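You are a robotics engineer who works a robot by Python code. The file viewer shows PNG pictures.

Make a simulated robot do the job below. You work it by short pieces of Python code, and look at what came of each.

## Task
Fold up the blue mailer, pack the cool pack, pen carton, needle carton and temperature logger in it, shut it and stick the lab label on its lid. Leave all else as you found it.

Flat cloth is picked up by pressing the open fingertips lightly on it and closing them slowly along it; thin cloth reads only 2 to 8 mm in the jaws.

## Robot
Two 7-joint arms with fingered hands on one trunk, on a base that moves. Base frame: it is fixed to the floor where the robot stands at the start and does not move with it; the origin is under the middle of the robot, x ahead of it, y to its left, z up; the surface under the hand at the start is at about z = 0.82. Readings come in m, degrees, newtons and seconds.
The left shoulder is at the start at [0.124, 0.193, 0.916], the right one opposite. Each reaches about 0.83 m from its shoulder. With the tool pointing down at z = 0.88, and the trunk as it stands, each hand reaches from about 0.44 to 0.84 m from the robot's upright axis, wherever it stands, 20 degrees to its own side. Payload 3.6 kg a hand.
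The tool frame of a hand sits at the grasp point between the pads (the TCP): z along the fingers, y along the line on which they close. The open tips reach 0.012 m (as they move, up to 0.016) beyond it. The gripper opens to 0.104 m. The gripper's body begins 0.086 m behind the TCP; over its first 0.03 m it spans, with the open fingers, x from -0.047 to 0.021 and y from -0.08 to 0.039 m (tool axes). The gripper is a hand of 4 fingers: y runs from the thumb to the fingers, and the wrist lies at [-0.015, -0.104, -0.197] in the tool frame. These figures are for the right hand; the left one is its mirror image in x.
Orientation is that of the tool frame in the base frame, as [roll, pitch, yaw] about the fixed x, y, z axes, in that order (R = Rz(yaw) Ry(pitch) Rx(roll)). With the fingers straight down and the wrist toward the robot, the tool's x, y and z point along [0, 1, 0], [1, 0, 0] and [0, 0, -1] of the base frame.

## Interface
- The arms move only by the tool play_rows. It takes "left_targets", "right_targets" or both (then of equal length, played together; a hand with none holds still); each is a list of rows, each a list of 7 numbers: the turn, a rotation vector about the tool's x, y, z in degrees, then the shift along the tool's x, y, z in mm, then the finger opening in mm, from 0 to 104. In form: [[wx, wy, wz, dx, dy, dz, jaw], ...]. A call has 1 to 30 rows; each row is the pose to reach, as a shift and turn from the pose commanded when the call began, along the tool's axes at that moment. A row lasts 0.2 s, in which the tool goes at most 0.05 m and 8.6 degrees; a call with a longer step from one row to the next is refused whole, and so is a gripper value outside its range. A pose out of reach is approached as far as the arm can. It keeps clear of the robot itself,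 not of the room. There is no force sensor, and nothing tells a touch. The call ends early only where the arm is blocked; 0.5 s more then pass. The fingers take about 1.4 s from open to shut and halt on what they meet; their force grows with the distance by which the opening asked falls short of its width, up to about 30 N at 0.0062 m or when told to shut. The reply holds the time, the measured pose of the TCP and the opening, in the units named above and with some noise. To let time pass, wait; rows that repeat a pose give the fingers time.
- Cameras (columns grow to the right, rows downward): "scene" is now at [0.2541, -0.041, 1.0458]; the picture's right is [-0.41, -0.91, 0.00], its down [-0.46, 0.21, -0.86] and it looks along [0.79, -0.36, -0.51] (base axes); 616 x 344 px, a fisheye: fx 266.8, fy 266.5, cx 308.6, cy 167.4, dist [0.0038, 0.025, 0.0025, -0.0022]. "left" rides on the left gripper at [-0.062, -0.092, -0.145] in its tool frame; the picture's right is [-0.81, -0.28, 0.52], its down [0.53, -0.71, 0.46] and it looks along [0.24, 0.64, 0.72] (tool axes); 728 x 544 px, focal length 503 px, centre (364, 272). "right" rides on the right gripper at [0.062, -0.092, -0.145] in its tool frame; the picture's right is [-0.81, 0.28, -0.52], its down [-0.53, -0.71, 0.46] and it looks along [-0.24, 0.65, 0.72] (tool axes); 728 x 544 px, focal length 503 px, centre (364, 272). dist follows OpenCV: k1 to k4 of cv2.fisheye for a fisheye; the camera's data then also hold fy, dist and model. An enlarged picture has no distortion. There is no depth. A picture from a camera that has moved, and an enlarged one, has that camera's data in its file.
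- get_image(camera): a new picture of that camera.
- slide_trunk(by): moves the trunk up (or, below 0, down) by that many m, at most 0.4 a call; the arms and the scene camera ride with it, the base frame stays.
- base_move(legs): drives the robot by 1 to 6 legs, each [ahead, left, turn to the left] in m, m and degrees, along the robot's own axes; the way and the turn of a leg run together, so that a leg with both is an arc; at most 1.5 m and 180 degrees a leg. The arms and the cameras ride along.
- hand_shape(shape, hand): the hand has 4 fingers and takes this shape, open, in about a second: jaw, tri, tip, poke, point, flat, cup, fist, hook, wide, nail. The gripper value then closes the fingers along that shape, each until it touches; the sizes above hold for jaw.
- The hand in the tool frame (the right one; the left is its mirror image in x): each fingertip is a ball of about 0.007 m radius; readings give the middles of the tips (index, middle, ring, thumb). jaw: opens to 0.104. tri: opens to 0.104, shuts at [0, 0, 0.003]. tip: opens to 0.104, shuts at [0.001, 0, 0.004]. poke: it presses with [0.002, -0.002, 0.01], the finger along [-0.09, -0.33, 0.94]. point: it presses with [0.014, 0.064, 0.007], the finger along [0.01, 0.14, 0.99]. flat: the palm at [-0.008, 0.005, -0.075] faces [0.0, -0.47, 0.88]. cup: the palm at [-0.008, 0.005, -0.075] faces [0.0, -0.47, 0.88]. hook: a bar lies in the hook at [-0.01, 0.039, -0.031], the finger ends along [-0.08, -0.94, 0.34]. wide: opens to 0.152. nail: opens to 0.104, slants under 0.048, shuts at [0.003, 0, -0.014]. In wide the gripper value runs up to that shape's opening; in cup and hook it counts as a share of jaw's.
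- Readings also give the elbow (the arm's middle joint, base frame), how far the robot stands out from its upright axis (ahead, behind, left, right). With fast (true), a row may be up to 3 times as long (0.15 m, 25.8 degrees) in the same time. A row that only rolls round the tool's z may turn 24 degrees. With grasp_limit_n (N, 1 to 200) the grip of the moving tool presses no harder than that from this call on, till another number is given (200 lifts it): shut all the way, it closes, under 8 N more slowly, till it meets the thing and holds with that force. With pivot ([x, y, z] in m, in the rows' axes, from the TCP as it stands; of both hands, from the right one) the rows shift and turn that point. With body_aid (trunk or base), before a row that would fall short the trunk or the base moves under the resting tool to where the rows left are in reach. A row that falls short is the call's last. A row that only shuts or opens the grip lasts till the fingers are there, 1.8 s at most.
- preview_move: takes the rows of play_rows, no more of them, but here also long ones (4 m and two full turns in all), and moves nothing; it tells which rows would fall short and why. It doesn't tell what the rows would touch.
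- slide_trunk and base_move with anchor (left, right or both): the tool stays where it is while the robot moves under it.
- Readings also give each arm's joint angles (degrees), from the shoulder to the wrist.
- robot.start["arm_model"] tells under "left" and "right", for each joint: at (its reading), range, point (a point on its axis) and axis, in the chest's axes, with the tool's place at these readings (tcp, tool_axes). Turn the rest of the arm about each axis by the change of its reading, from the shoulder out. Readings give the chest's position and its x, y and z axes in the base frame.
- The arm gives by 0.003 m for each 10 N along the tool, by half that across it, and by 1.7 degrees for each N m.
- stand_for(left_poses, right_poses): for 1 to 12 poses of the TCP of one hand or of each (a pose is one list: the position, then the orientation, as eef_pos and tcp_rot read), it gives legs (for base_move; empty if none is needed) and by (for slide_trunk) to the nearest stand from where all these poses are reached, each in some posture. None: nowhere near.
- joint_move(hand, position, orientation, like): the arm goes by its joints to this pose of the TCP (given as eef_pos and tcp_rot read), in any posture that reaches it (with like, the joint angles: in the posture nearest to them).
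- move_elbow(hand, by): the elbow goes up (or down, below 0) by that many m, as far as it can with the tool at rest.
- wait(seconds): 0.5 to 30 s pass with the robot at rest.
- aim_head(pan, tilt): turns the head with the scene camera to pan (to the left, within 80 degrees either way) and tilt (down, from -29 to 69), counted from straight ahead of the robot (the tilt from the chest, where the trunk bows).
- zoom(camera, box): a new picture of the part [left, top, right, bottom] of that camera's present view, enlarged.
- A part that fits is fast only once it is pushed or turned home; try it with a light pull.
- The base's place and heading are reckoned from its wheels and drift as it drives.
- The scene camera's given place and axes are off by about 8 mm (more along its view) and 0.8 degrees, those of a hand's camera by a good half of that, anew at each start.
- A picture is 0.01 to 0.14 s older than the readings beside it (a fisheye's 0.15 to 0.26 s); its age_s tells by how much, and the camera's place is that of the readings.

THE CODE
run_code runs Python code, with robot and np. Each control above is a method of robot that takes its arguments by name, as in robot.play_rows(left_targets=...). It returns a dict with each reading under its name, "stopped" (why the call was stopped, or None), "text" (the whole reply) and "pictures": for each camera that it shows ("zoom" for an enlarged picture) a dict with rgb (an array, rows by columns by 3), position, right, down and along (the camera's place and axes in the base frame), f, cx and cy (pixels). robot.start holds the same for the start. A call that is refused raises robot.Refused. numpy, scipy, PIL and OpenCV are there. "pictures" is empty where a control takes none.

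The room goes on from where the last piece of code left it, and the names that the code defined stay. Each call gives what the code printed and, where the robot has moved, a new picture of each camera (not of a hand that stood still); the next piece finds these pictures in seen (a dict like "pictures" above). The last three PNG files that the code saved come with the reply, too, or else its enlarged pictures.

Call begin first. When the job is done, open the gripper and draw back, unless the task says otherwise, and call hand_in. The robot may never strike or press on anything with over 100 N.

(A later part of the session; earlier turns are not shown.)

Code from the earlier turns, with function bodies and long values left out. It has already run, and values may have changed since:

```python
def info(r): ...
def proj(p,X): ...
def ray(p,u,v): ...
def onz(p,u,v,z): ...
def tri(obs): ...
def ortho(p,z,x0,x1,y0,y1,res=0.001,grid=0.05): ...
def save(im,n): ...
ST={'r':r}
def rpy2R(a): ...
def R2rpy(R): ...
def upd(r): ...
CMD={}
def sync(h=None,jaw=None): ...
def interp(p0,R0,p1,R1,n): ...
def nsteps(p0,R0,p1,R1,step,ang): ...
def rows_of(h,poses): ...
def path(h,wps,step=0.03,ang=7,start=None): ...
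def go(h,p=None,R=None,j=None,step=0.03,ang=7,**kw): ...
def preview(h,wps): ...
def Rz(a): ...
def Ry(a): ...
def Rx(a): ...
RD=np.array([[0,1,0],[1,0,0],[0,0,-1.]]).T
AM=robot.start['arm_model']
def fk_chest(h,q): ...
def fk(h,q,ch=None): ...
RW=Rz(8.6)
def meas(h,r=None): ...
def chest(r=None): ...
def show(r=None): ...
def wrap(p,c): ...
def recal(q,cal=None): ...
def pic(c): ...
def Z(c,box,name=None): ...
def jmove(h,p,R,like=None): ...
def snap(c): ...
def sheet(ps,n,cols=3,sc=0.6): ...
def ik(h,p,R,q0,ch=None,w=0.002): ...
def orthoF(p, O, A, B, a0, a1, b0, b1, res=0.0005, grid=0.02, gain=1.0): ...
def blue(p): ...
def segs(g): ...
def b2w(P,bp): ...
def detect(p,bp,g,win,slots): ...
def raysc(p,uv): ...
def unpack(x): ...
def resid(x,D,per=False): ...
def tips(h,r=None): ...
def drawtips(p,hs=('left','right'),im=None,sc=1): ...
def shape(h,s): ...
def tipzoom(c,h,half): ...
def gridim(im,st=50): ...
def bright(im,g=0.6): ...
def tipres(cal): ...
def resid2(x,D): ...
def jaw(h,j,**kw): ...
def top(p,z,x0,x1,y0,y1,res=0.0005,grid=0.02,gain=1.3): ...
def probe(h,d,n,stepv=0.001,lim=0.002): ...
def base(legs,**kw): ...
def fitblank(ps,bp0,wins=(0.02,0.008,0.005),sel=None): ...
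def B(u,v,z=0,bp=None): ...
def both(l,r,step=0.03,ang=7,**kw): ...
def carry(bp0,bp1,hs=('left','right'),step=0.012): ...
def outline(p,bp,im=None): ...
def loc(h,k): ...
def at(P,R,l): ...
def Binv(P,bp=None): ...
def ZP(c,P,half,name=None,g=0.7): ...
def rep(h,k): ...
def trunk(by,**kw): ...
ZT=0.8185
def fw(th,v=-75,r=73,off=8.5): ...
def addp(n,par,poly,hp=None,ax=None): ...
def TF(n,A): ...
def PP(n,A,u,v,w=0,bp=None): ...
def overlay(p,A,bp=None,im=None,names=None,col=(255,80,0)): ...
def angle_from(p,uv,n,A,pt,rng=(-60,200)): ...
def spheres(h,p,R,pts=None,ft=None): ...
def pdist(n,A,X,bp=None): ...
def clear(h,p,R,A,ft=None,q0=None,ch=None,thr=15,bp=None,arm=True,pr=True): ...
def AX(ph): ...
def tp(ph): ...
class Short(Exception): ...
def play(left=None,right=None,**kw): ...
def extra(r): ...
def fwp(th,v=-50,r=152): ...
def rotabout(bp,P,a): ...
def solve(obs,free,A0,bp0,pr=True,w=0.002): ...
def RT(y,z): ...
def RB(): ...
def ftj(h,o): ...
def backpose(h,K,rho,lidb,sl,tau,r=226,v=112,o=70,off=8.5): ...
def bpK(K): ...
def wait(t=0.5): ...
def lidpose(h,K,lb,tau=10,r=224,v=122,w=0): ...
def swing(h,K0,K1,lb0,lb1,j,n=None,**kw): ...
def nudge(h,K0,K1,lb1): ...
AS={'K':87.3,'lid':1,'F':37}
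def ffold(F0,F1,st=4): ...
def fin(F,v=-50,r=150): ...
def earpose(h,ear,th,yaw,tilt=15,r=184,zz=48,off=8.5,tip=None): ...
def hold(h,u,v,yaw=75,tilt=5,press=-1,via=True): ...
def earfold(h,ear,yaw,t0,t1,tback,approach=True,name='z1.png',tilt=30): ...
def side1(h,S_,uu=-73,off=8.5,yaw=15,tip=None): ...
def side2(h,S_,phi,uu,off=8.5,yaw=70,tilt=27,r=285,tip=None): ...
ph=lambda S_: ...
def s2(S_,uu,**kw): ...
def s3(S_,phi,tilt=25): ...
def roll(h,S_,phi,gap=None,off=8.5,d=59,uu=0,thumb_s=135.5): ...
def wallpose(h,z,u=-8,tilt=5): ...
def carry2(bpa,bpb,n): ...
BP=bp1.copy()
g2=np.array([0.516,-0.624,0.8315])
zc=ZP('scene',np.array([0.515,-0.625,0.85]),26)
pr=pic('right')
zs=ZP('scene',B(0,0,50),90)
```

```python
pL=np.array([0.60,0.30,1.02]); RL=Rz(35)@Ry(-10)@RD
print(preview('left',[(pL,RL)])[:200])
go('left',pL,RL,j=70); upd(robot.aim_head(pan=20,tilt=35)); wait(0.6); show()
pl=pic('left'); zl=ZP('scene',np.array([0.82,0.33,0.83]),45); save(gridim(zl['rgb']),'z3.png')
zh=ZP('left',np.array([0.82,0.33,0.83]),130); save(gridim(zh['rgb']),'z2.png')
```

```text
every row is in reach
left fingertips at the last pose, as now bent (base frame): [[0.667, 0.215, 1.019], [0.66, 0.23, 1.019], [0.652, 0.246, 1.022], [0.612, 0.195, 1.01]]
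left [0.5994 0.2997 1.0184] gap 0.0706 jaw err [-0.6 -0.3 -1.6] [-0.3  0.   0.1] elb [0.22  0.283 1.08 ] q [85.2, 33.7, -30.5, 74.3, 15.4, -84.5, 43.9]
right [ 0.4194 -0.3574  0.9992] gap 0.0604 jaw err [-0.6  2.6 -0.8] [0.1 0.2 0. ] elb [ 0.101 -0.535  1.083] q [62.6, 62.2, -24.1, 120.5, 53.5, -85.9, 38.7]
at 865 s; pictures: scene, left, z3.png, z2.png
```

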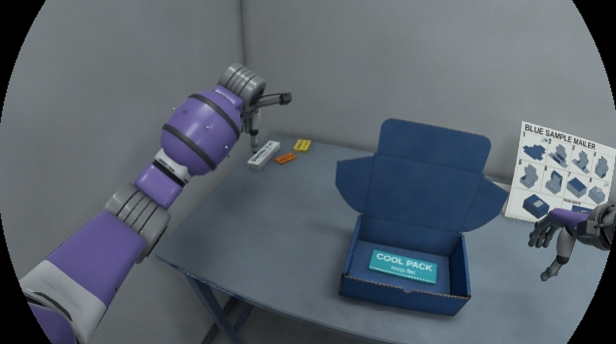

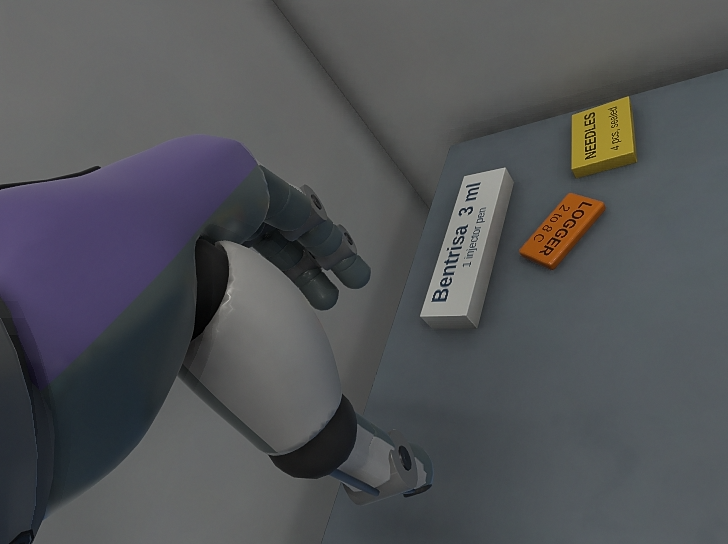

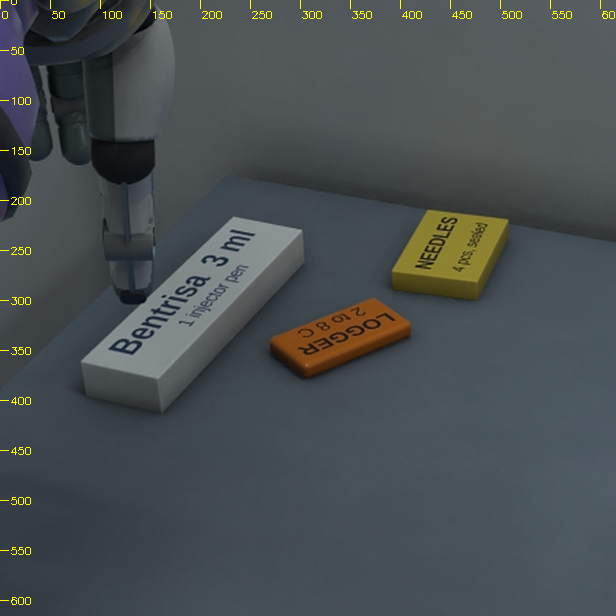

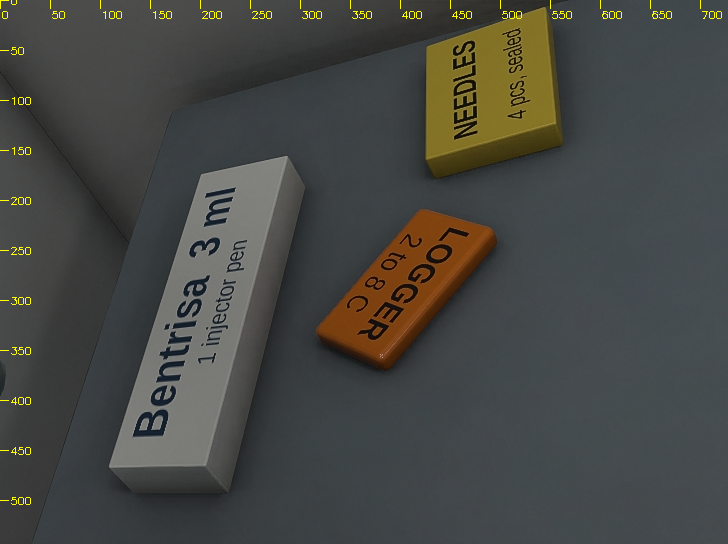

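```python
def boxm(p,bot,topc,tops):
    b=onz(p,*bot,ZT); d=ray(p,*topc); o=p['position']; t=((b-o)[:2]@d[:2])/(d[:2]@d[:2]); h=(o+t*d)[2]
    P=np.array([onz(p,*q,h) for q in tops]); c=P.mean(0); e=[P[(i+1)%4]-P[i] for i in range(4)]
    print('h',round((h-ZT)*1000,1),'c',c.round(4),'L',[round(np.linalg.norm(x)*1000,1) for x in e],'ang',[round(np.degrees(np.arctan2(x[1],x[0])),1) for x in e]); return c
print('pen'); boxm(zh,(230,492),(206,465),[(206,465),(287,155),(201,174),(109,466)]); boxm(zl,(161,412),(158,378),[(158,378),(303,229),(234,217),(81,361)])
print('needle'); boxm(zh,(562,146),(557,123),[(557,123),(546,6),(427,45),(426,159)]); boxm(zl,(477,299),(478,282),[(478,282),(509,218),(427,210),(392,276)])
print('logger'); boxm(zh,(389,371),(382,360),[(382,360),(493,229),(420,208),(316,331)]); boxm(zl,(307,378),(306,365),[(306,365),(411,320),(375,297),(270,338)])
print([onz(zh,*q,ZT).round(3) for q in ((172,110),(34,540),(565,0))])
```

```text
pen
h 21.3 c [0.8076 0.3961 0.8398] L [np.float64(165.8), np.float64(44.2), np.float64(165.1), np.float64(44.8)] ang [np.float64(-0.7), np.float64(89.9), np.float64(179.1), np.float64(-91.0)]
h 20.6 c [0.8053 0.3933 0.8391] L [np.float64(164.0), np.float64(43.6), np.float64(162.9), np.float64(44.3)] ang [np.float64(-1.1), np.float64(90.9), np.float64(178.6), np.float64(-90.5)]
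needle
h 12.6 c [0.9188 0.2911 0.8311] L [np.float64(75.3), np.float64(49.9), np.float64(75.9), np.float64(50.0)] ang [np.float64(6.0), np.float64(95.5), np.float64(-174.1), np.float64(-83.8)]
h 11.0 c [0.9145 0.2891 0.8295] L [np.float64(75.8), np.float64(49.6), np.float64(78.9), np.float64(48.5)] ang [np.float64(6.4), np.float64(98.5), np.float64(-172.6), np.float64(-77.8)]
logger
h 7.6 c [0.8167 0.316  0.8261] L [np.float64(68.9), np.float64(34.9), np.float64(69.0), np.float64(34.3)] ang [np.float64(-30.8), np.float64(58.6), np.float64(149.7), np.float64(-121.3)]
h 8.1 c [0.8143 0.314  0.8266] L [np.float64(68.8), np.float64(31.6), np.float64(67.9), np.float64(33.7)] ang [np.float64(-30.2), np.float64(60.9), np.float64(148.1), np.float64(-120.6)]
[array([0.974, 0.466, 0.818]), array([0.701, 0.464, 0.818]), array([0.976, 0.266, 0.818])]
at 865 s; pictures: none, as the robot has not moved
```

```python
print(np.array(AM['left']['range']).round(0).tolist())
q=ST['r']['left_joint angles']; pp,RR,pts=fk('left',q); print('shoulder',np.round(pts[0],3),np.round(pts[1],3),'chest',chest()[0])
print('start chest',robot.start['chest position'],robot.start['chest axes'],robot.start['stands out'],robot.start['trunk travel left (down, up)'])
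def pose6(p,R): return [float(x) for x in RW.T@np.array(p)]+[float(x) for x in R2rpy(RW.T@R)]
cands={'pen-90':([0.80,0.396,0.835],Rz(-90)@RD),'pen+90':([0.80,0.396,0.835],Rz(90)@RD),'ndl30':([0.90,0.29,0.832],Ry(-30)@Rz(-84)@RD),'ndl0':([0.91,0.29,0.832],Rz(-84)@RD),'log':([0.816,0.316,0.83],Rz(59)@RD)}
for k,(p,R) in cands.items():
    r=robot.stand_for(left_poses=[pose6(p,R)]); print(k,r['text'][:300].replace('\n',' | '))
upd(robot.aim_head(pan=0,tilt=69)); wait(0.6); ps=pic('scene'); save(gridim(ps['rgb']),'z1.png')
```

```text
[[-66.0, 170.0], [-23.0, 147.0], [-147.0, 147.0], [2.0, 144.0], [-164.0, 164.0], [-115.0, 115.0], [-172.0, 172.0]]
shoulder [-0.023  0.053  1.193] [-0.024  0.121  1.193] chest [-0.0386 -0.0722  1.2017]
start chest [0.1085, -0.0005, 0.9294] [[0.7391, 0.0, -0.6736], [0.0, 1.0, 0.0], [0.6736, 0.0, 0.7391]] [0.513, 0.299, 0.518, 0.497] [-0.15, 0.386]
pen-90 legs: [[0.3, 0.225, 0.0], [0.0, 0.0, -15.0]] | by: -0.2
pen+90 legs: [[0.375, 0.075, 0.0]] | by: 0.0
ndl30 legs: [[0.375, 0.15, 0.0], [0.0, 0.0, -15.0]] | by: 0.0
ndl0 legs: [[0.375, 0.15, 0.0], [0.0, 0.0, -30.0]] | by: 0.0
log legs: [[0.3, 0.0, 0.0]] | by: -0.1
at 867 s; pictures: scene, z1.png
```

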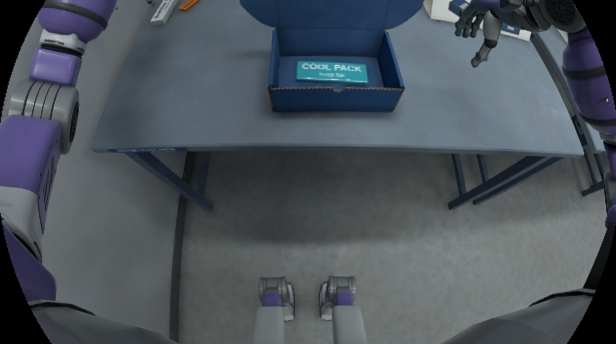

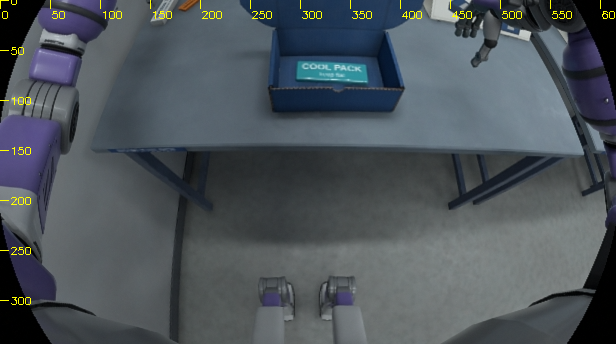

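```python
print('knees',onz(ps,272,278,0.5).round(3),onz(ps,342,278,0.5).round(3))
pR=np.array([0.24,-0.56,1.06]); RR_=Rz(-25)@RD
print(preview('right',[(pR,RR_)])[:100])
both((np.array([0.46,0.17,1.06]),RD),(pR,RR_)); trunk(-0.07); show()
def chest_at(ax,hd):
    a=ST['r']['robot x, y, heading']; a0=RW@np.array([a[0],a[1],0]); h0=a[2]+8.6; c,C=chest(); Q=Rz(hd-h0)
    return np.array([ax[0],ax[1],0])+Q@(c-a0),Q@C
poses={'ndl':([0.898,0.289,0.832],Ry(-30)@Rz(-84)@RD),'ndlup':([0.88,0.289,0.90],Ry(-30)@Rz(-84)@RD),'ndlst':([0.63,0.19,0.832],Ry(-30)@Rz(-84)@RD),'log':([0.816,0.316,0.815],Rz(59)@RD),'logst':([0.63,0.30,0.815],Rz(10)@RD),'pen':([0.807,0.396,0.834],Rz(89)@RD),'penup':([0.78,0.37,0.90],Rz(89)@RD)}
for ax,hd in (((0.16,0.08),-10),((0.19,0.08),-10),((0.19,0.10),-15)):
    ch=chest_at(ax,hd); print(ax,hd)
    for k,(p,R) in poses.items():
        q,e,a,pts=ik('left',np.array(p),R,ST['r']['left_joint angles'],ch); print('  ',k,q.round(0),round(e*1000),round(a,1),'elb',pts[3].round(2),'wr',pts[5].round(2))
```

```text
knees [0.036 0.029 0.5  ] [ 0.037 -0.171  0.5  ]
every row is in reach
right fingertips at the last pose, as now bent (base frame): [[0.189, -0.604, 
None [-0.0231 -0.0728  1.1347] [-0.356, 0.18]
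left [0.4615 0.1716 0.989 ] gap 0.0706 jaw err [0. 0. 0.] [0. 0. 0.] elb [0.194 0.31  0.978] q [80.4, 38.6, -19.4, 113.9, 43.0, -107.6, 30.5]
right [ 0.2403 -0.5593  0.9901] gap 0.0605 jaw err [0. 0. 0.] [0. 0. 0.] elb [-0.117 -0.489  1.311] q [67.7, 139.4, -56.3, 130.2, 89.9, -29.5, 41.8]
(0.16, 0.08) -10
   ndl [ 81.  31. -10.  52.  68. -73. -98.] 0 0.0 elb [0.52 0.37 0.97] wr [0.8  0.39 1.  ]
   ndlup [ 81.  35. -10.  65.  69. -80. -87.] 0 0.0 elb [0.51 0.39 0.98] wr [0.78 0.39 1.07]
   ndlst [ 47.  72. -34. 133.  56. -41. -29.] 0 0.0 elb [0.37 0.53 1.02] wr [0.53 0.3  1.  ]
   log [  74.   30.  -29.   81.    5. -105.   78.] 0 0.0 elb [0.5  0.36 0.94] wr [0.75 0.23 1.01]
   logst [ 27.  40.   0. 136.  20. -94.  43.] 0 0.0 elb [0.32 0.45 0.88] wr [0.52 0.3  1.01]
   pen [  81.   31.  -26.   68.    3. -114.   94.] 0 0.0 elb [0.52 0.37 0.97] wr [0.79 0.29 1.03]
   penup [ 111.   49.  -79.   81.   52. -114.  122.] 0 0.0 elb [0.53 0.43 1.09] wr [0.76 0.27 1.1 ]
(0.19, 0.08) -10
   ndl [ 72.  34.  -9.  66.  69. -74. -91.] 0 0.0 elb [0.52 0.39 0.95] wr [0.8  0.39 1.  ]
   ndlup [ 74.  38.  -7.  76.  70. -81. -82.] 0 0.0 elb [0.52 0.41 0.96] wr [0.78 0.39 1.07]
   ndlst [ 48.  78. -42. 139.  47. -37. -19.] 0 0.0 elb [0.4  0.55 1.05] wr [0.53 0.3  1.  ]
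   log [  69.   31.  -27.   90.    4. -109.   79.] 0 0.0 elb [0.51 0.37 0.93] wr [0.75 0.23 1.01]
   logst [ 21.  37.   5. 141.  18. -96.  41.] 0 0.0 elb [0.32 0.45 0.88] wr [0.52 0.3  1.01]
   pen [  87.   46.  -51.   79.   31. -114.  113.] 0 0.0 elb [0.54 0.43 1.01] wr [0.79 0.29 1.03]
   penup [ 115.   54.  -86.   90.   58. -114.  129.] 0 0.0 elb [0.54 0.45 1.1 ] wr [0.76 0.27 1.1 ]
(0.19, 0.1) -15
   ndl [ 66.  39.  -4.  72.  70. -73. -87.] 0 0.0 elb [0.52 0.41 0.94] wr [0.8  0.39 1.  ]
   ndlup [ 67.  42.  -2.  82.  71. -80. -78.] 0 0.0 elb [0.52 0.43 0.95] wr [0.78 0.39 1.07]
   ndlst [ 48.  84. -45. 142.  36. -34.  -5.] 0 0.0 elb [0.43 0.55 1.08] wr [0.53 0.3  1.  ]
   log [  65.   35.  -23.   94.    5. -112.   81.] 0 0.0 elb [0.52 0.39 0.92] wr [0.75 0.23 1.01]
   logst [ 17.  34.   9. 143.  16. -98.  41.] 3 0.5 elb [0.33 0.45 0.87] wr [0.53 0.3  1.01]
   pen [  87.   54.  -55.   84.   38. -114.  119.] 0 0.0 elb [0.55 0.45 1.02] wr [0.79 0.29 1.03]
   penup [ 117.   60.  -89.   95.   62. -114.  134.] 0 0.0 elb [0.55 0.47 1.11] wr [0.76 0.27 1.1 ]
at 871 s; pictures: scene, right, left
```

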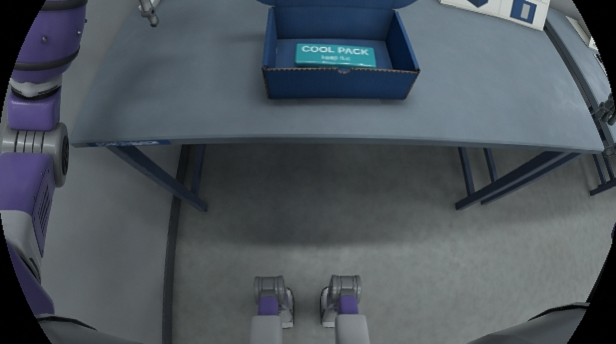

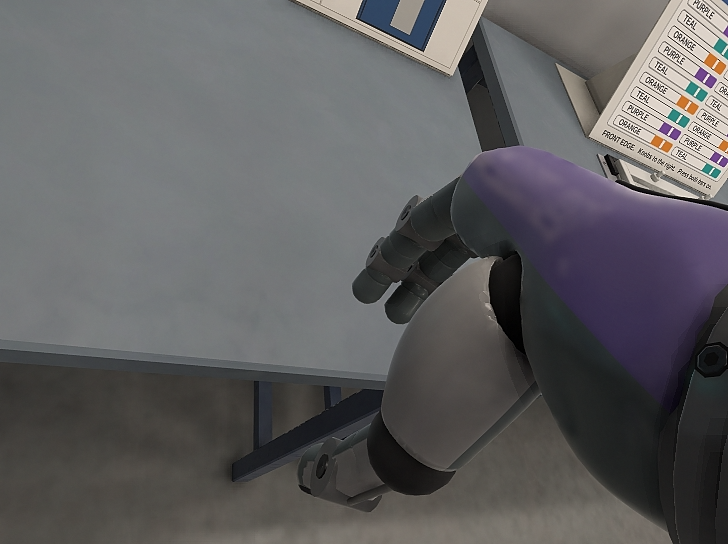

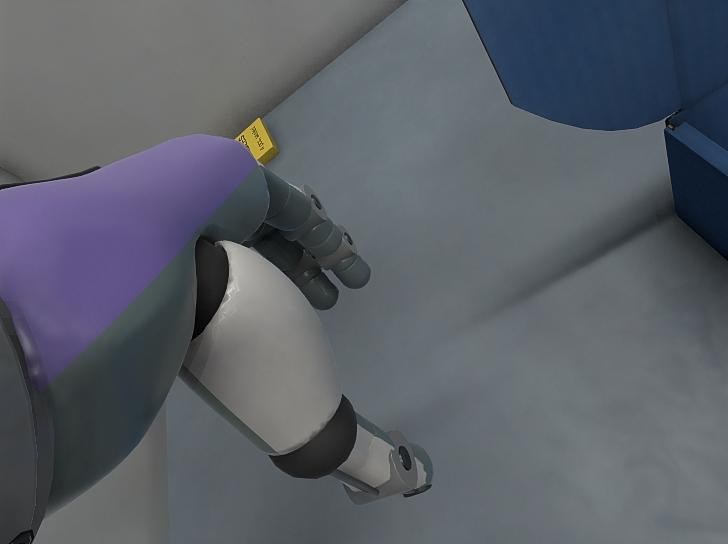

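```python
upd(robot.aim_head(pan=0,tilt=60))
base([[0,0.14,0],[0.16,0,0]]); wait(0.5); show()
ps=pic('scene'); save(gridim(overlay(ps,AS)),'z1.png')
```

```text
robot [0.0731 0.0707 0.    ] 0.8999999999999995 None [0.621, 0.271, 0.456, 0.552]
left [0.6155 0.3151 0.9885] gap 0.0706 jaw err [-0.1 -0.   0.3] [0. 0. 0.] elb [0.352 0.456 0.98 ] q [80.4, 38.6, -19.4, 113.9, 43.0, -107.5, 30.5]
right [ 0.3969 -0.4138  0.9901] gap 0.0605 jaw err [ 0.  -0.3  0.2] [-0.  -0.1  0. ] elb [ 0.037 -0.344  1.311] q [67.8, 139.5, -56.4, 130.4, 89.7, -29.5, 41.9]
at 876 s; pictures: scene, right, left, z1.png
```

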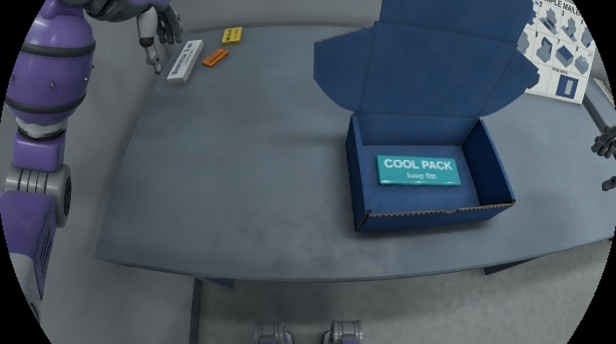

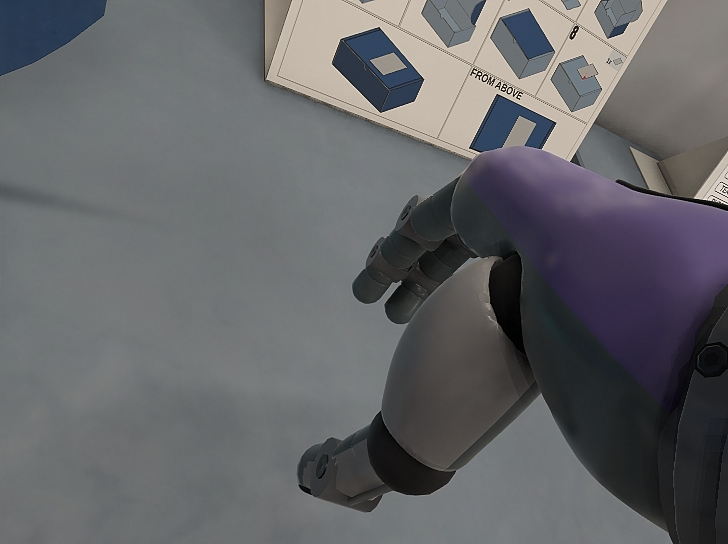

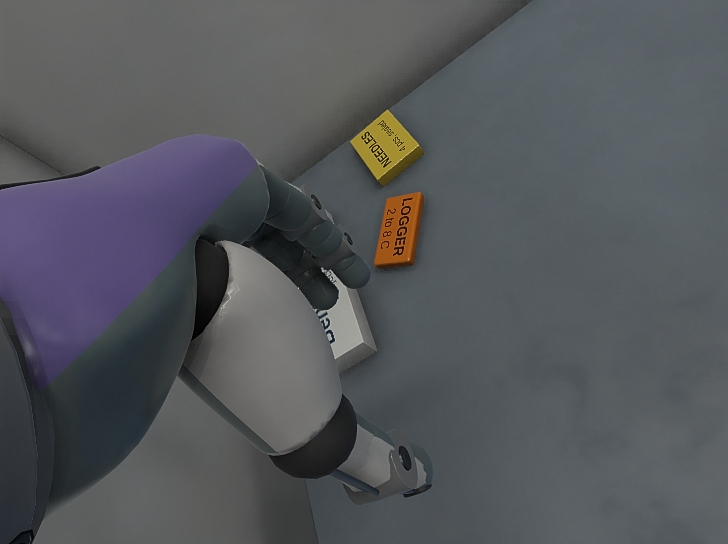

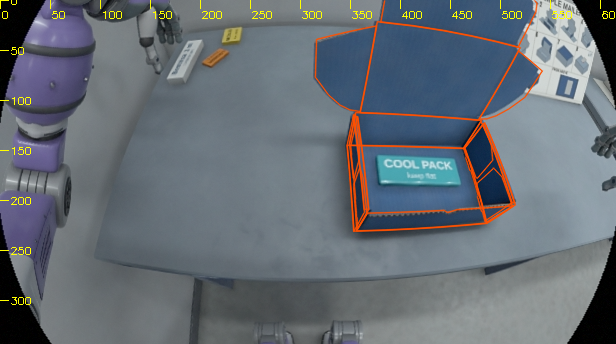

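```python
base([[0.085,0,0],[0,0,-10.5]]); upd(robot.aim_head(pan=15,tilt=45)); wait(0.5); show()
pl=pic('left'); zl=ZP('scene',np.array([0.84,0.33,0.83]),55); 
def drawrect(p,c,L,Wd,a,h,im=None):
    from PIL import ImageDraw, Image
    im=Image.fromarray(np.asarray(p['rgb'])) if im is None else im; d=ImageDraw.Draw(im)
    P=[np.array([c[0],c[1],ZT+h])+Rz(a)@np.array([sx*L/2,sy*Wd/2,0]) for sx,sy in ((1,1),(1,-1),(-1,-1),(-1,1),(1,1))]
    d.line([tuple(map(float,proj(p,x)[:2])) for x in P],fill=(255,0,0),width=1); return im
IT={'pen':[(0.807,0.396),0.165,0.044,-0.7,0.021],'ndl':[(0.918,0.291),0.075,0.05,6,0.0125],'log':[(0.816,0.316),0.069,0.035,-31,0.008]}
def drawitems(p):
    im=None
    for k,v in IT.items(): im=drawrect(p,*v,im=im)
    return np.array(im)
save(gridim(drawitems(zl)),'z1.png'); save(gridim(drawitems(pl)),'z2.png')
```

```text
robot [0.1523 0.0736 0.    ] -9.000000000000002 None [0.62, 0.271, 0.456, 0.552]
left [0.7352 0.2177 0.9883] gap 0.0706 jaw err [ 0.  -0.2  0. ] [0. 0. 0.] elb [0.499 0.401 0.981] q [80.4, 38.6, -19.4, 113.9, 43.0, -107.5, 30.5]
right [ 0.3913 -0.461   0.9898] gap 0.0605 jaw err [-0.2 -0.2  0. ] [0. 0. 0.] elb [ 0.05  -0.33   1.312] q [67.8, 139.5, -56.4, 130.3, 89.7, -29.5, 41.9]
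at 879 s; pictures: scene, right, left, z1.png, z2.png
```

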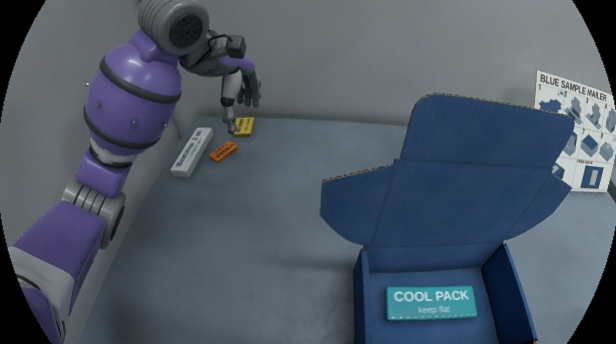

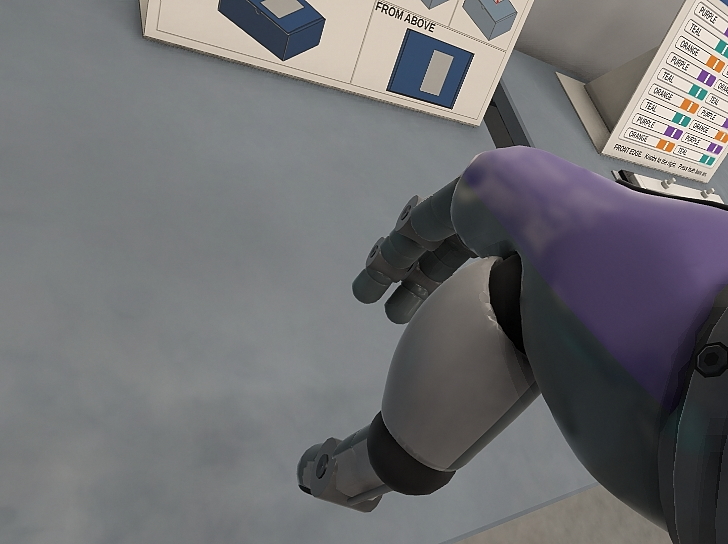

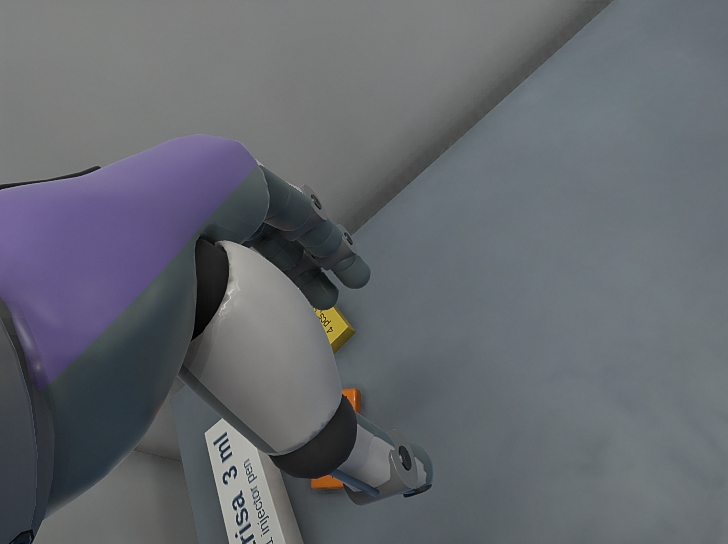

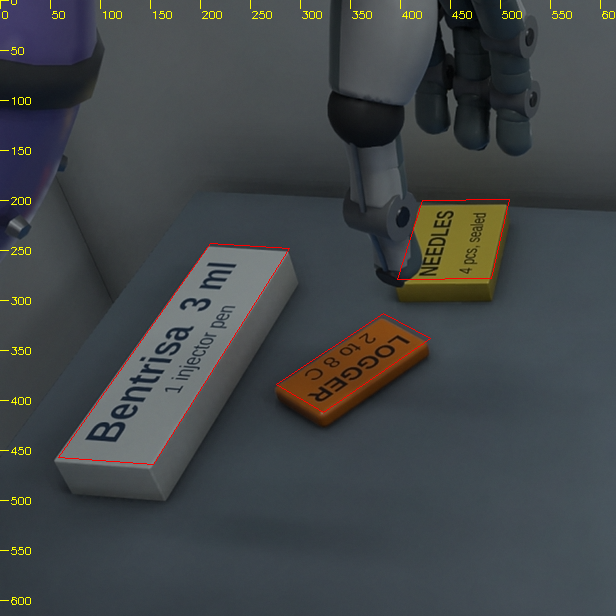

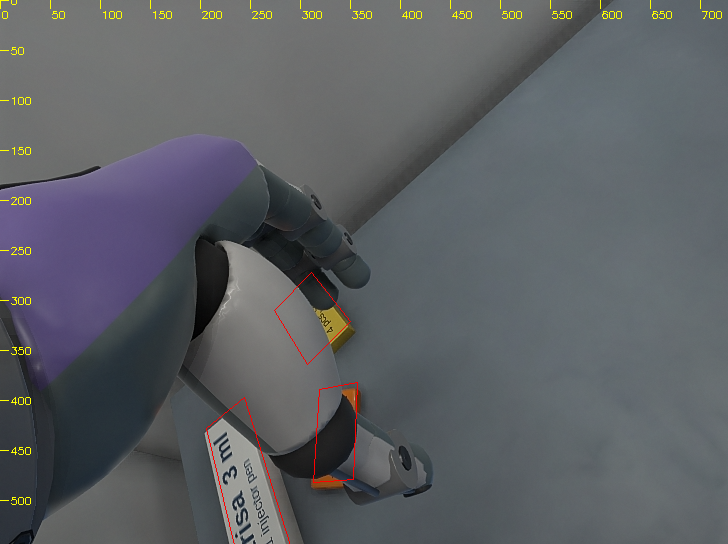

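```python
IT['ndl'][0]=(0.914,0.290); IT['log'][0]=(0.812,0.315); IT['pen'][0]=(0.804,0.396)
for t in (10,15,20,25):
    R=Ry(-t)@Rz(-84)@Ry(2)@RD; p=np.array([0.908,0.289,0.8315])
    q,e,a,pts=ik('left',p,R,ST['r']['left_joint angles']); print(t,q.round(0),round(e*1000),pts[3].round(2),pts[5].round(2),[round(float((p+R@f)[2]-ZT)*1000,1) for f in ftj('left',50)])
Rn=Ry(-18)@Rz(-84)@Ry(2)@RD; pn=np.array([0.908,0.289,0.8315])
print(preview('left',[(np.array([0.80,0.26,0.93]),Ry(-10)@Rz(-50)@RD),(pn+[-0.01,0,0.06],Rn),(pn,Rn)])[:400])
```

```text
10 [ 106.   23.  -14.   11.   56.  -77. -102.] 15 [0.57 0.32 1.08] [0.85 0.38 1.03] [8.0, 10.4, 17.3, 10.8]
15 [ 106.   23.  -12.   11.   57.  -76. -106.] 8 [0.57 0.32 1.07] [0.84 0.38 1.03] [7.9, 11.6, 20.0, 10.5]
20 [ 104.   24.  -11.   13.   58.  -75. -108.] 1 [0.56 0.32 1.07] [0.84 0.39 1.02] [7.8, 12.9, 22.6, 10.3]
25 [  92.   27.  -13.   35.   64.  -75. -101.] 0 [0.54 0.34 1.01] [0.83 0.39 1.02] [7.7, 14.2, 25.2, 10.1]
left hand would fall short: row 3 (row 3: the arm is stretched; short by 0.027 m and 0.0 degrees; the last pose is in reach with the trunk moved by -0.05 m; with body_aid the robot looks for a place from which the rows are in reach)
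left fingertips at the last pose, as now bent (base frame): [[0.936, 0.107, 0.827], [0.952, 0.107, 0.832], [0.967, 0.105, 0.84], [0.945, 0.192, 0.83]]
at 879 s; pictures: scene
```

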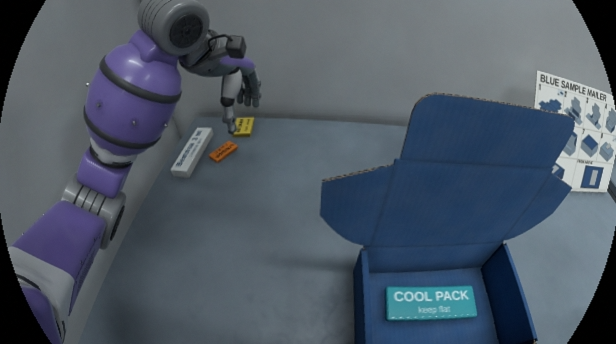

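```python
base([[0.05,0.008,0]])
print(preview('left',[(np.array([0.82,0.26,0.93]),Ry(-10)@Rz(-50)@RD),(pn+[-0.01,0,0.06],Rn),(pn,Rn)])[:400])
go('left',np.array([0.82,0.26,0.93]),Ry(-10)@Rz(-50)@RD); go('left',pn+[-0.012,0,0.055],Rn,j=70); wait(0.6); show()
pl=pic('left'); zl=ZP('scene',np.array([0.89,0.30,0.85]),45); save(gridim(drawitems(zl)),'z1.png'); save(gridim(drawitems(pl)),'z2.png')
```

```text
robot [0.2062 0.0751 0.    ] -9.1 None [0.62, 0.272, 0.456, 0.552]
every row is in reach
left fingertips at the last pose, as now bent (base frame): [[0.935, 0.107, 0.827], [0.951, 0.107, 0.832], [0.967, 0.105, 0.84], [0.944, 0.192, 0.829]]
left [0.8987 0.2894 0.8867] gap 0.0706 jaw err [2.7 0.4 0.2] [-0.1 -0.  -0. ] elb [0.562 0.403 1.007] q [86.8, 39.8, -24.2, 61.6, 77.0, -83.4, -78.6]
right [ 0.4426 -0.462   0.9896] gap 0.0605 jaw err [ 0.6  0.6 -0.2] [0. 0. 0.] elb [ 0.099 -0.33   1.314] q [67.7, 139.5, -56.4, 130.4, 89.7, -29.4, 41.9]
at 885 s; pictures: scene, right, left, z1.png, z2.png
```

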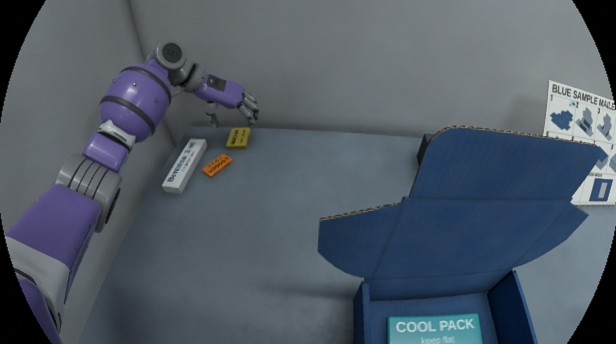

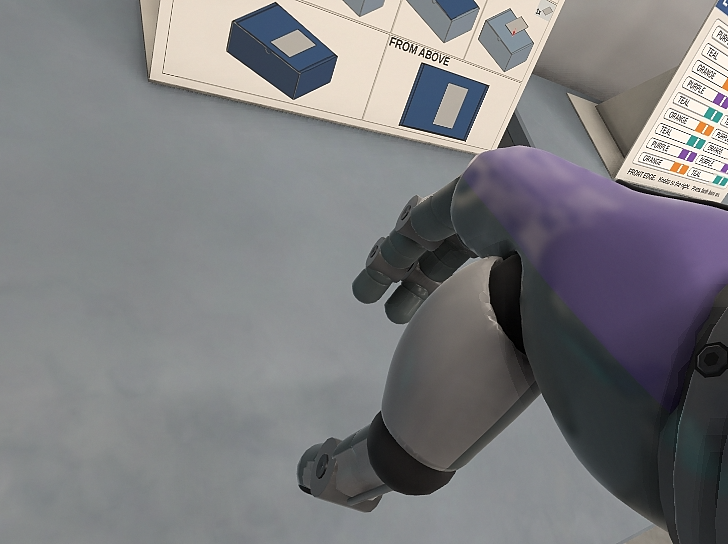

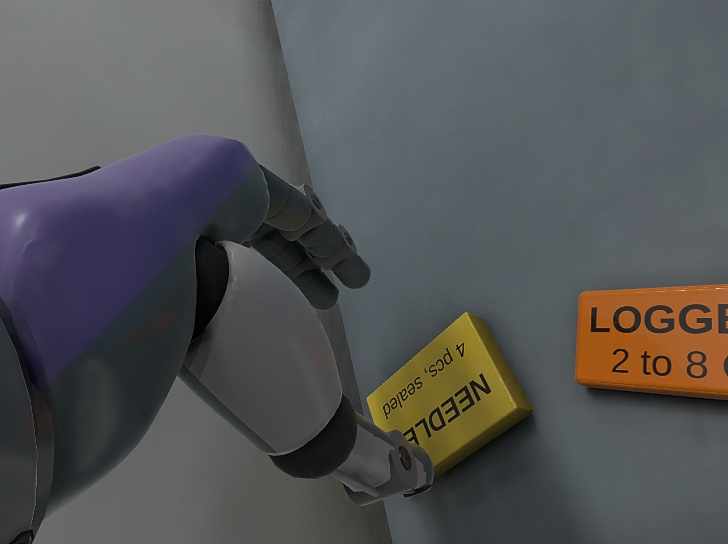

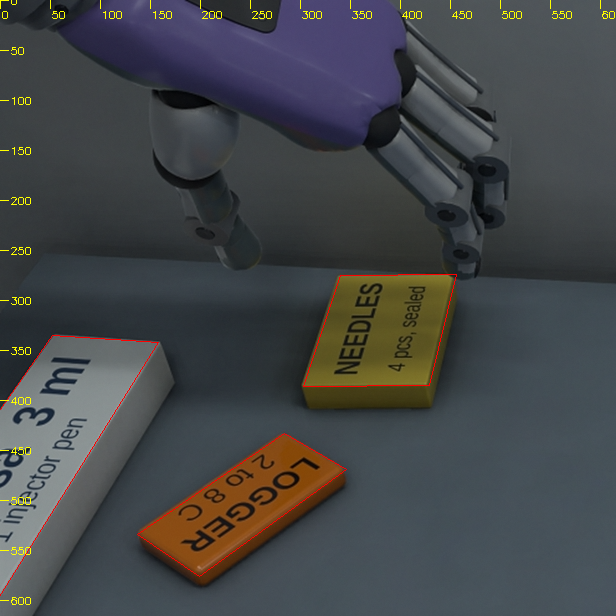

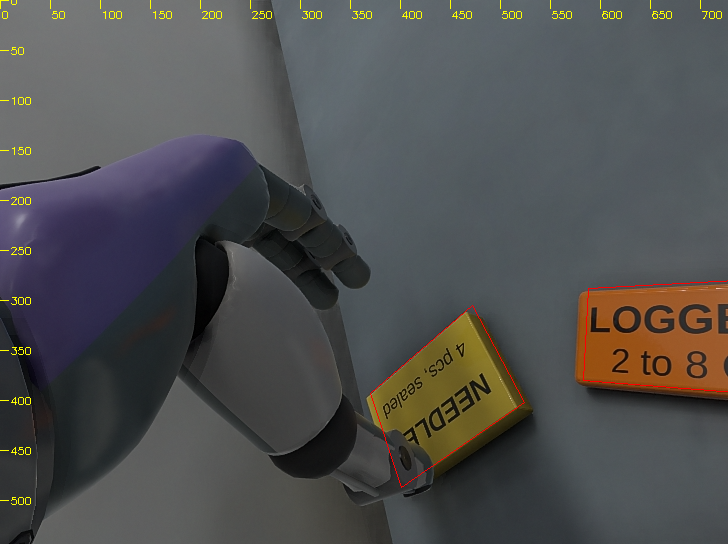

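```python
Rn=Ry(-11)@Rz(-84)@Ry(2)@RD; pn=np.array([0.911,0.2905,0.8318])
ps_=np.array([0.72,0.165,0.8318]); Rs=Rz(-6)@Rn
print(preview('left',[(pn,Rn),(pn+[0,0,0.03],Rn),(ps_+[0,0,0.03],Rs),(ps_,Rs)])[:100])
sync('left'); go('left',pn+[0,0,0.025],Rn,j=66); e=meas('left')[0]-CMD['left'][0]; print(e)
go('left',pn-e*[1,1,0]+[0,0,0.006],step=0.01); go('left',pn-e*[1,1,0]); wait(0.3); show()
jaw('left',0,grasp_limit_n=8); wait(0.4); show(); print((tips('left')[:,2]-ZT).round(4))
go('left',CMD['left'][0]+[0,0,0.02],step=0.007); wait(0.4); show()
zl=ZP('scene',np.array([0.90,0.30,0.85]),35); save(zl['rgb'],'z1.png')
```

```text
every row is in reach
left fingertips at the last pose, as now bent (base frame): [[0.726, 0.014, 0.
[-0.0026 -0.0005  0.002 ]
left [0.9108 0.2894 0.8326] gap 0.0667 jaw err [-2.8 -1.5  0.8] [-0.4 -0.3  0. ] elb [0.588 0.362 1.023] q [94.1, 32.1, -27.4, 37.2, 74.8, -83.2, -89.6]
right [ 0.4423 -0.462   0.9896] gap 0.0605 jaw err [ 0.3  0.7 -0.2] [0. 0. 0.] elb [ 0.099 -0.335  1.312] q [67.7, 139.5, -56.4, 130.4, 89.7, -29.4, 41.9]
left [0.9112 0.2892 0.8339] gap 0.0448 jaw err [-2.4 -1.8  2.1] [-0.3 -0.3  0. ] elb [0.591 0.361 1.027] q [94.1, 32.1, -27.4, 37.4, 74.8, -83.1, -89.5]
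right [ 0.4424 -0.462   0.9896] gap 0.0605 jaw err [ 0.4  0.6 -0.2] [0. 0. 0.] elb [ 0.101 -0.328  1.311] q [67.7, 139.5, -56.4, 130.4, 89.7, -29.4, 41.9]
[0.0098 0.0132 0.0209 0.0122]
left [0.9107 0.2892 0.8518] gap 0.0431 jaw err [-2.9 -1.8 -0. ] [-0.1 -0.3  0.1] elb [0.59  0.362 1.029] q [95.2, 32.7, -27.5, 39.1, 74.5, -84.9, -87.6]
right [ 0.4426 -0.462   0.9896] gap 0.0605 jaw err [ 0.6  0.6 -0.2] [0. 0. 0.] elb [ 0.101 -0.328  1.311] q [67.7, 139.5, -56.4, 130.4, 89.7, -29.4, 41.9]
at 891 s; pictures: scene, left, z1.png
```

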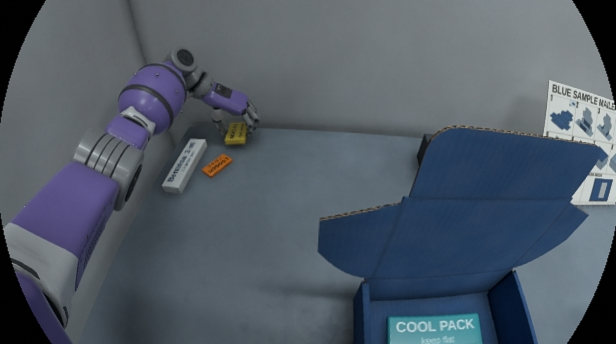

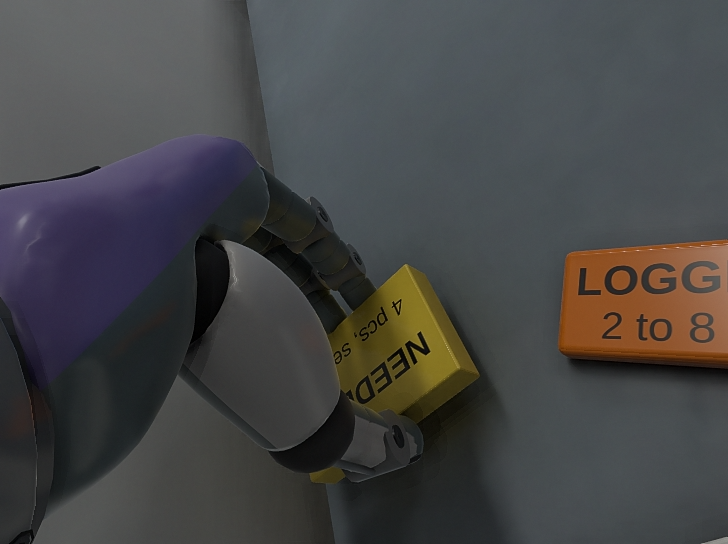

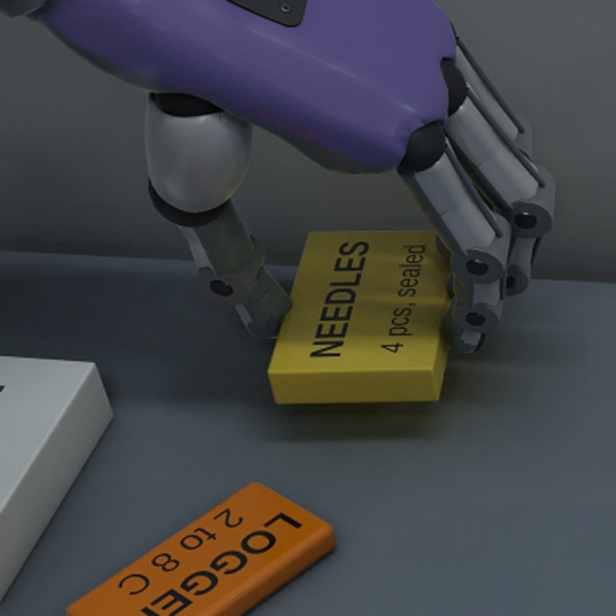

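```python
go('left',CMD['left'][0]+[0,0,0.015]); go('left',ps_+[0,0,0.035],Rs,step=0.02); wait(0.2); show()
e=meas('left')[0]-CMD['left'][0]
go('left',ps_+[0,0,0.006-e[2]],step=0.01); go('left',ps_+[0,0,0.0008-e[2]],step=0.004); wait(0.3); show()
jaw('left',64); wait(0.3); go('left',CMD['left'][0]+[0,0,0.09],step=0.02)
IT['ndl']=[(0.724,0.166),0.075,0.05,0,0.0125]
shape('left','nail'); wait(0.7); jaw('left',46); sync('left')
Rl=Rz(59)@RD
seq=[(np.array([0.77,0.24,0.92]),Rz(-15)@RD),(np.array([0.812,0.315,0.88]),Rl),(np.array([0.812,0.315,0.812]),Rl)]
print(preview('left',seq)[:400]); print(ST['r']['left_fingertips'])
zl=ZP('scene',np.array([0.78,0.26,0.83]),70); save(gridim(drawitems(zl)),'z1.png')
```

```text
left [0.7172 0.1642 0.867 ] gap 0.0433 jaw err [-2.8 -0.8  0.2] [-0.  -0.3 -0. ] elb [0.494 0.435 0.946] q [64.1, 45.1, -23.9, 111.9, 76.7, -83.8, -44.5]
right [ 0.4426 -0.462   0.9896] gap 0.0605 jaw err [ 0.6  0.6 -0.2] [0. 0. 0.] elb [ 0.1   -0.326  1.308] q [67.8, 139.5, -56.3, 130.3, 89.8, -29.5, 41.8]
left [0.7184 0.1648 0.8331] gap 0.043 jaw err [-1.6 -0.2  0.7] [-0.2 -0.4  0. ] elb [0.483 0.438 0.932] q [60.1, 44.8, -24.6, 110.4, 74.6, -79.8, -47.8]
right [ 0.4424 -0.462   0.9896] gap 0.0605 jaw err [ 0.4  0.6 -0.2] [0. 0. 0.] elb [ 0.1   -0.326  1.308] q [67.8, 139.5, -56.3, 130.3, 89.8, -29.5, 41.8]
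every row is in reach
left fingertips at the last pose, as now bent (base frame): [[0.869, 0.21, 0.825], [0.84, 0.191, 0.86], [0.826, 0.199, 0.868], [0.831, 0.165, 0.826]]
[[-0.0013, 0.0288, -0.0133], [0.0094, -0.0039, -0.0487], [0.0246, -0.0068, -0.0561], [-0.001, -0.0304, -0.014]]
at 904 s; pictures: scene, left, z1.png
```

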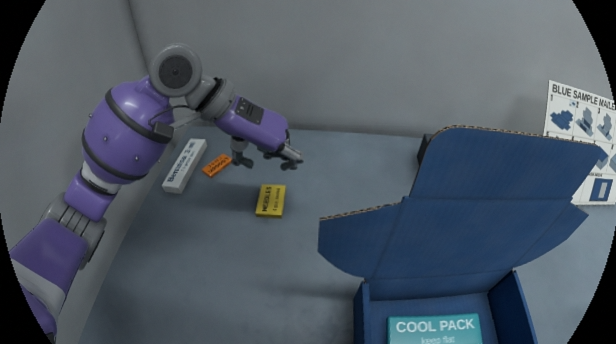

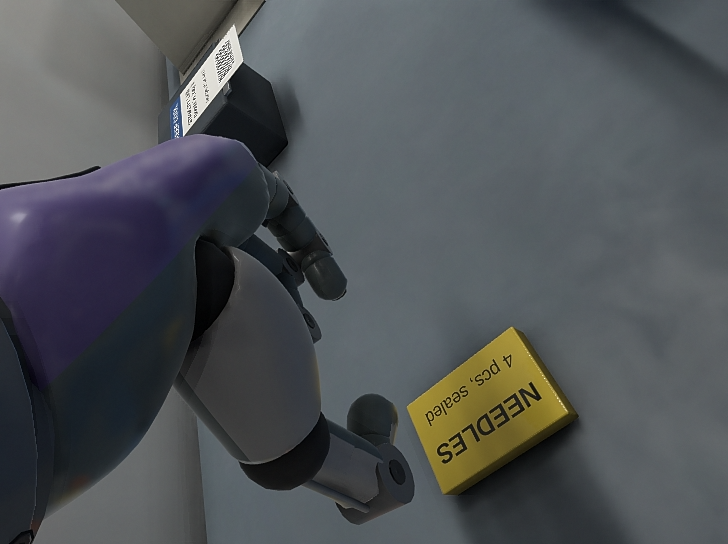

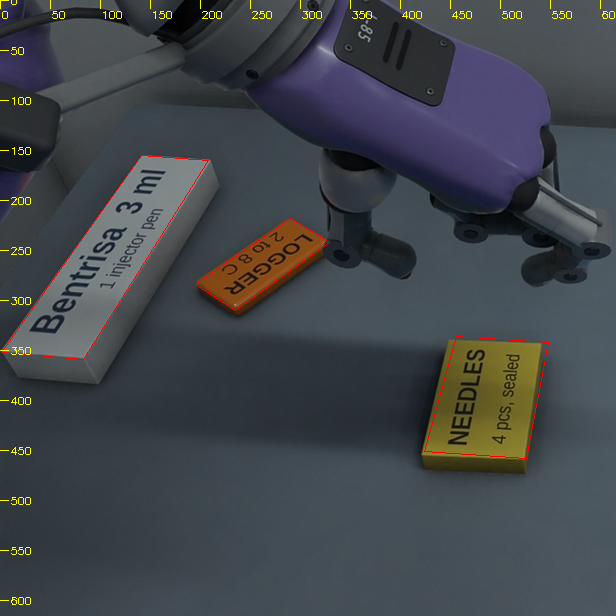

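```python
IT['ndl'][0]=(0.721,0.167)
shape('left','jaw'); wait(0.7); jaw('left',64); sync('left')
Rp=Ry(-7)@Rz(89.3)@RD; pp_=np.array([0.808,0.396,0.8335])
seq=[(np.array([0.78,0.25,0.91]),Rz(-15)@RD),(np.array([0.80,0.33,0.89]),Ry(-5)@Rz(45)@RD),(pp_+[0,0,0.05],Rp),(pp_,Rp)]
print(preview('left',seq)[:500])
q=ST['r']['left_joint angles']
for p,R in seq:
    q,e,a,pts=ik('left',p,R,q); print(q.round(0),round(e*1000),pts[3].round(2),pts[5].round(2))
print([round(float((pp_+Rp@f)[2]-ZT)*1000,1) for f in ftj('left',44)])
```

```text
every row is in reach
left fingertips at the last pose, as now bent (base frame): [[0.87, 0.307, 0.831], [0.854, 0.309, 0.829], [0.838, 0.313, 0.831], [0.852, 0.231, 0.831]]
[ 62.  41. -11. 115.  42. -96.  20.] 0 [0.49 0.43 0.93] [0.68 0.29 1.11]
[  62.   34.  -12.  111.    5. -112.   61.] 0 [0.5  0.39 0.91] [0.7  0.27 1.08]
[  70.    9.   11.   92.  -41. -114.   63.] 0 [0.54 0.27 0.9 ] [0.77 0.29 1.08]
[  66.    7.   13.   90.  -40. -108.   67.] 0 [0.52 0.26 0.89] [0.77 0.29 1.03]
[12.3, 9.8, 11.6, 12.2]
at 907 s; pictures: scene, left
```

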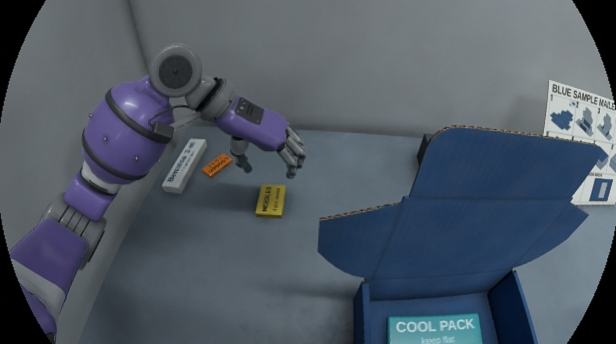

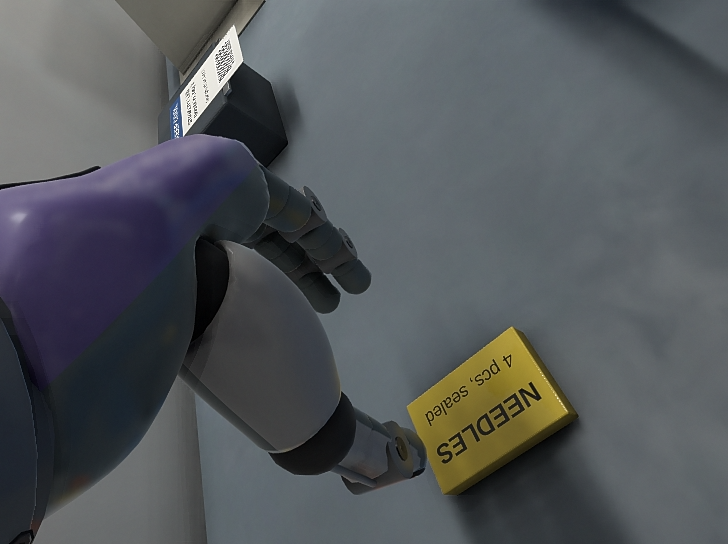

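```python
trunk(0.07)
q=ST['r']['left_joint angles']
for p,R in seq:
    q,e,a,pts=ik('left',p,R,q); print(q.round(0),round(e*1000),pts[3].round(2),pts[5].round(2))
print(preview('left',seq)[:100])
for p,R in seq[:3]:
    go('left',p,R); print(np.round(RW@np.array(ST['r']['left_elbow']),3),ST['r']['left_joint angles'])
wait(0.5); show()
pl=pic('left'); zl=ZP('scene',np.array([0.80,0.38,0.85]),55); save(gridim(drawitems(zl)),'z1.png'); save(gridim(drawitems(pl)),'z2.png')
```

```text
None [0.252  0.064  1.2038] [-0.427, 0.109]
[ 50.  40. -13. 109.  37. -84.  17.] 0 [0.46 0.42 0.98] [0.68 0.29 1.11]
[  50.   30.  -12.  104.   -1. -100.   61.] 0 [0.46 0.38 0.96] [0.7  0.27 1.08]
[  60.   24.   -7.   84.  -15. -113.   87.] 0 [0.5  0.34 0.97] [0.77 0.29 1.08]
[  57.   22.   -7.   80.  -16. -106.   91.] 0 [0.49 0.34 0.96] [0.77 0.29 1.03]
every row is in reach
left fingertips at the last pose, as now bent (base frame): [[0.871, 0.308, 0.
[0.457 0.451 1.012] [53.1, 46.7, -21.1, 109.4, 41.6, -78.8, 23.6]
[0.464 0.404 0.977] [52.1, 36.2, -18.3, 104.5, 5.4, -100.2, 68.0]
[0.504 0.366 0.983] [61.0, 28.2, -12.5, 84.6, -7.9, -113.9, 92.2]
left [0.8086 0.3958 0.884 ] gap 0.0639 jaw err [ 0.6 -0.2  0.5] [ 0.   0.3 -0.5] elb [0.506 0.366 0.983] q [60.9, 28.2, -12.6, 84.7, -7.9, -113.9, 92.1]
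right [ 0.4422 -0.4613  1.0572] gap 0.0605 jaw err [0.  0.  0.2] [0. 0. 0.] elb [ 0.096 -0.334  1.373] q [61.9, 136.8, -54.2, 129.1, 88.1, -31.5, 44.1]
at 916 s; pictures: scene, right, left, z1.png, z2.png
```

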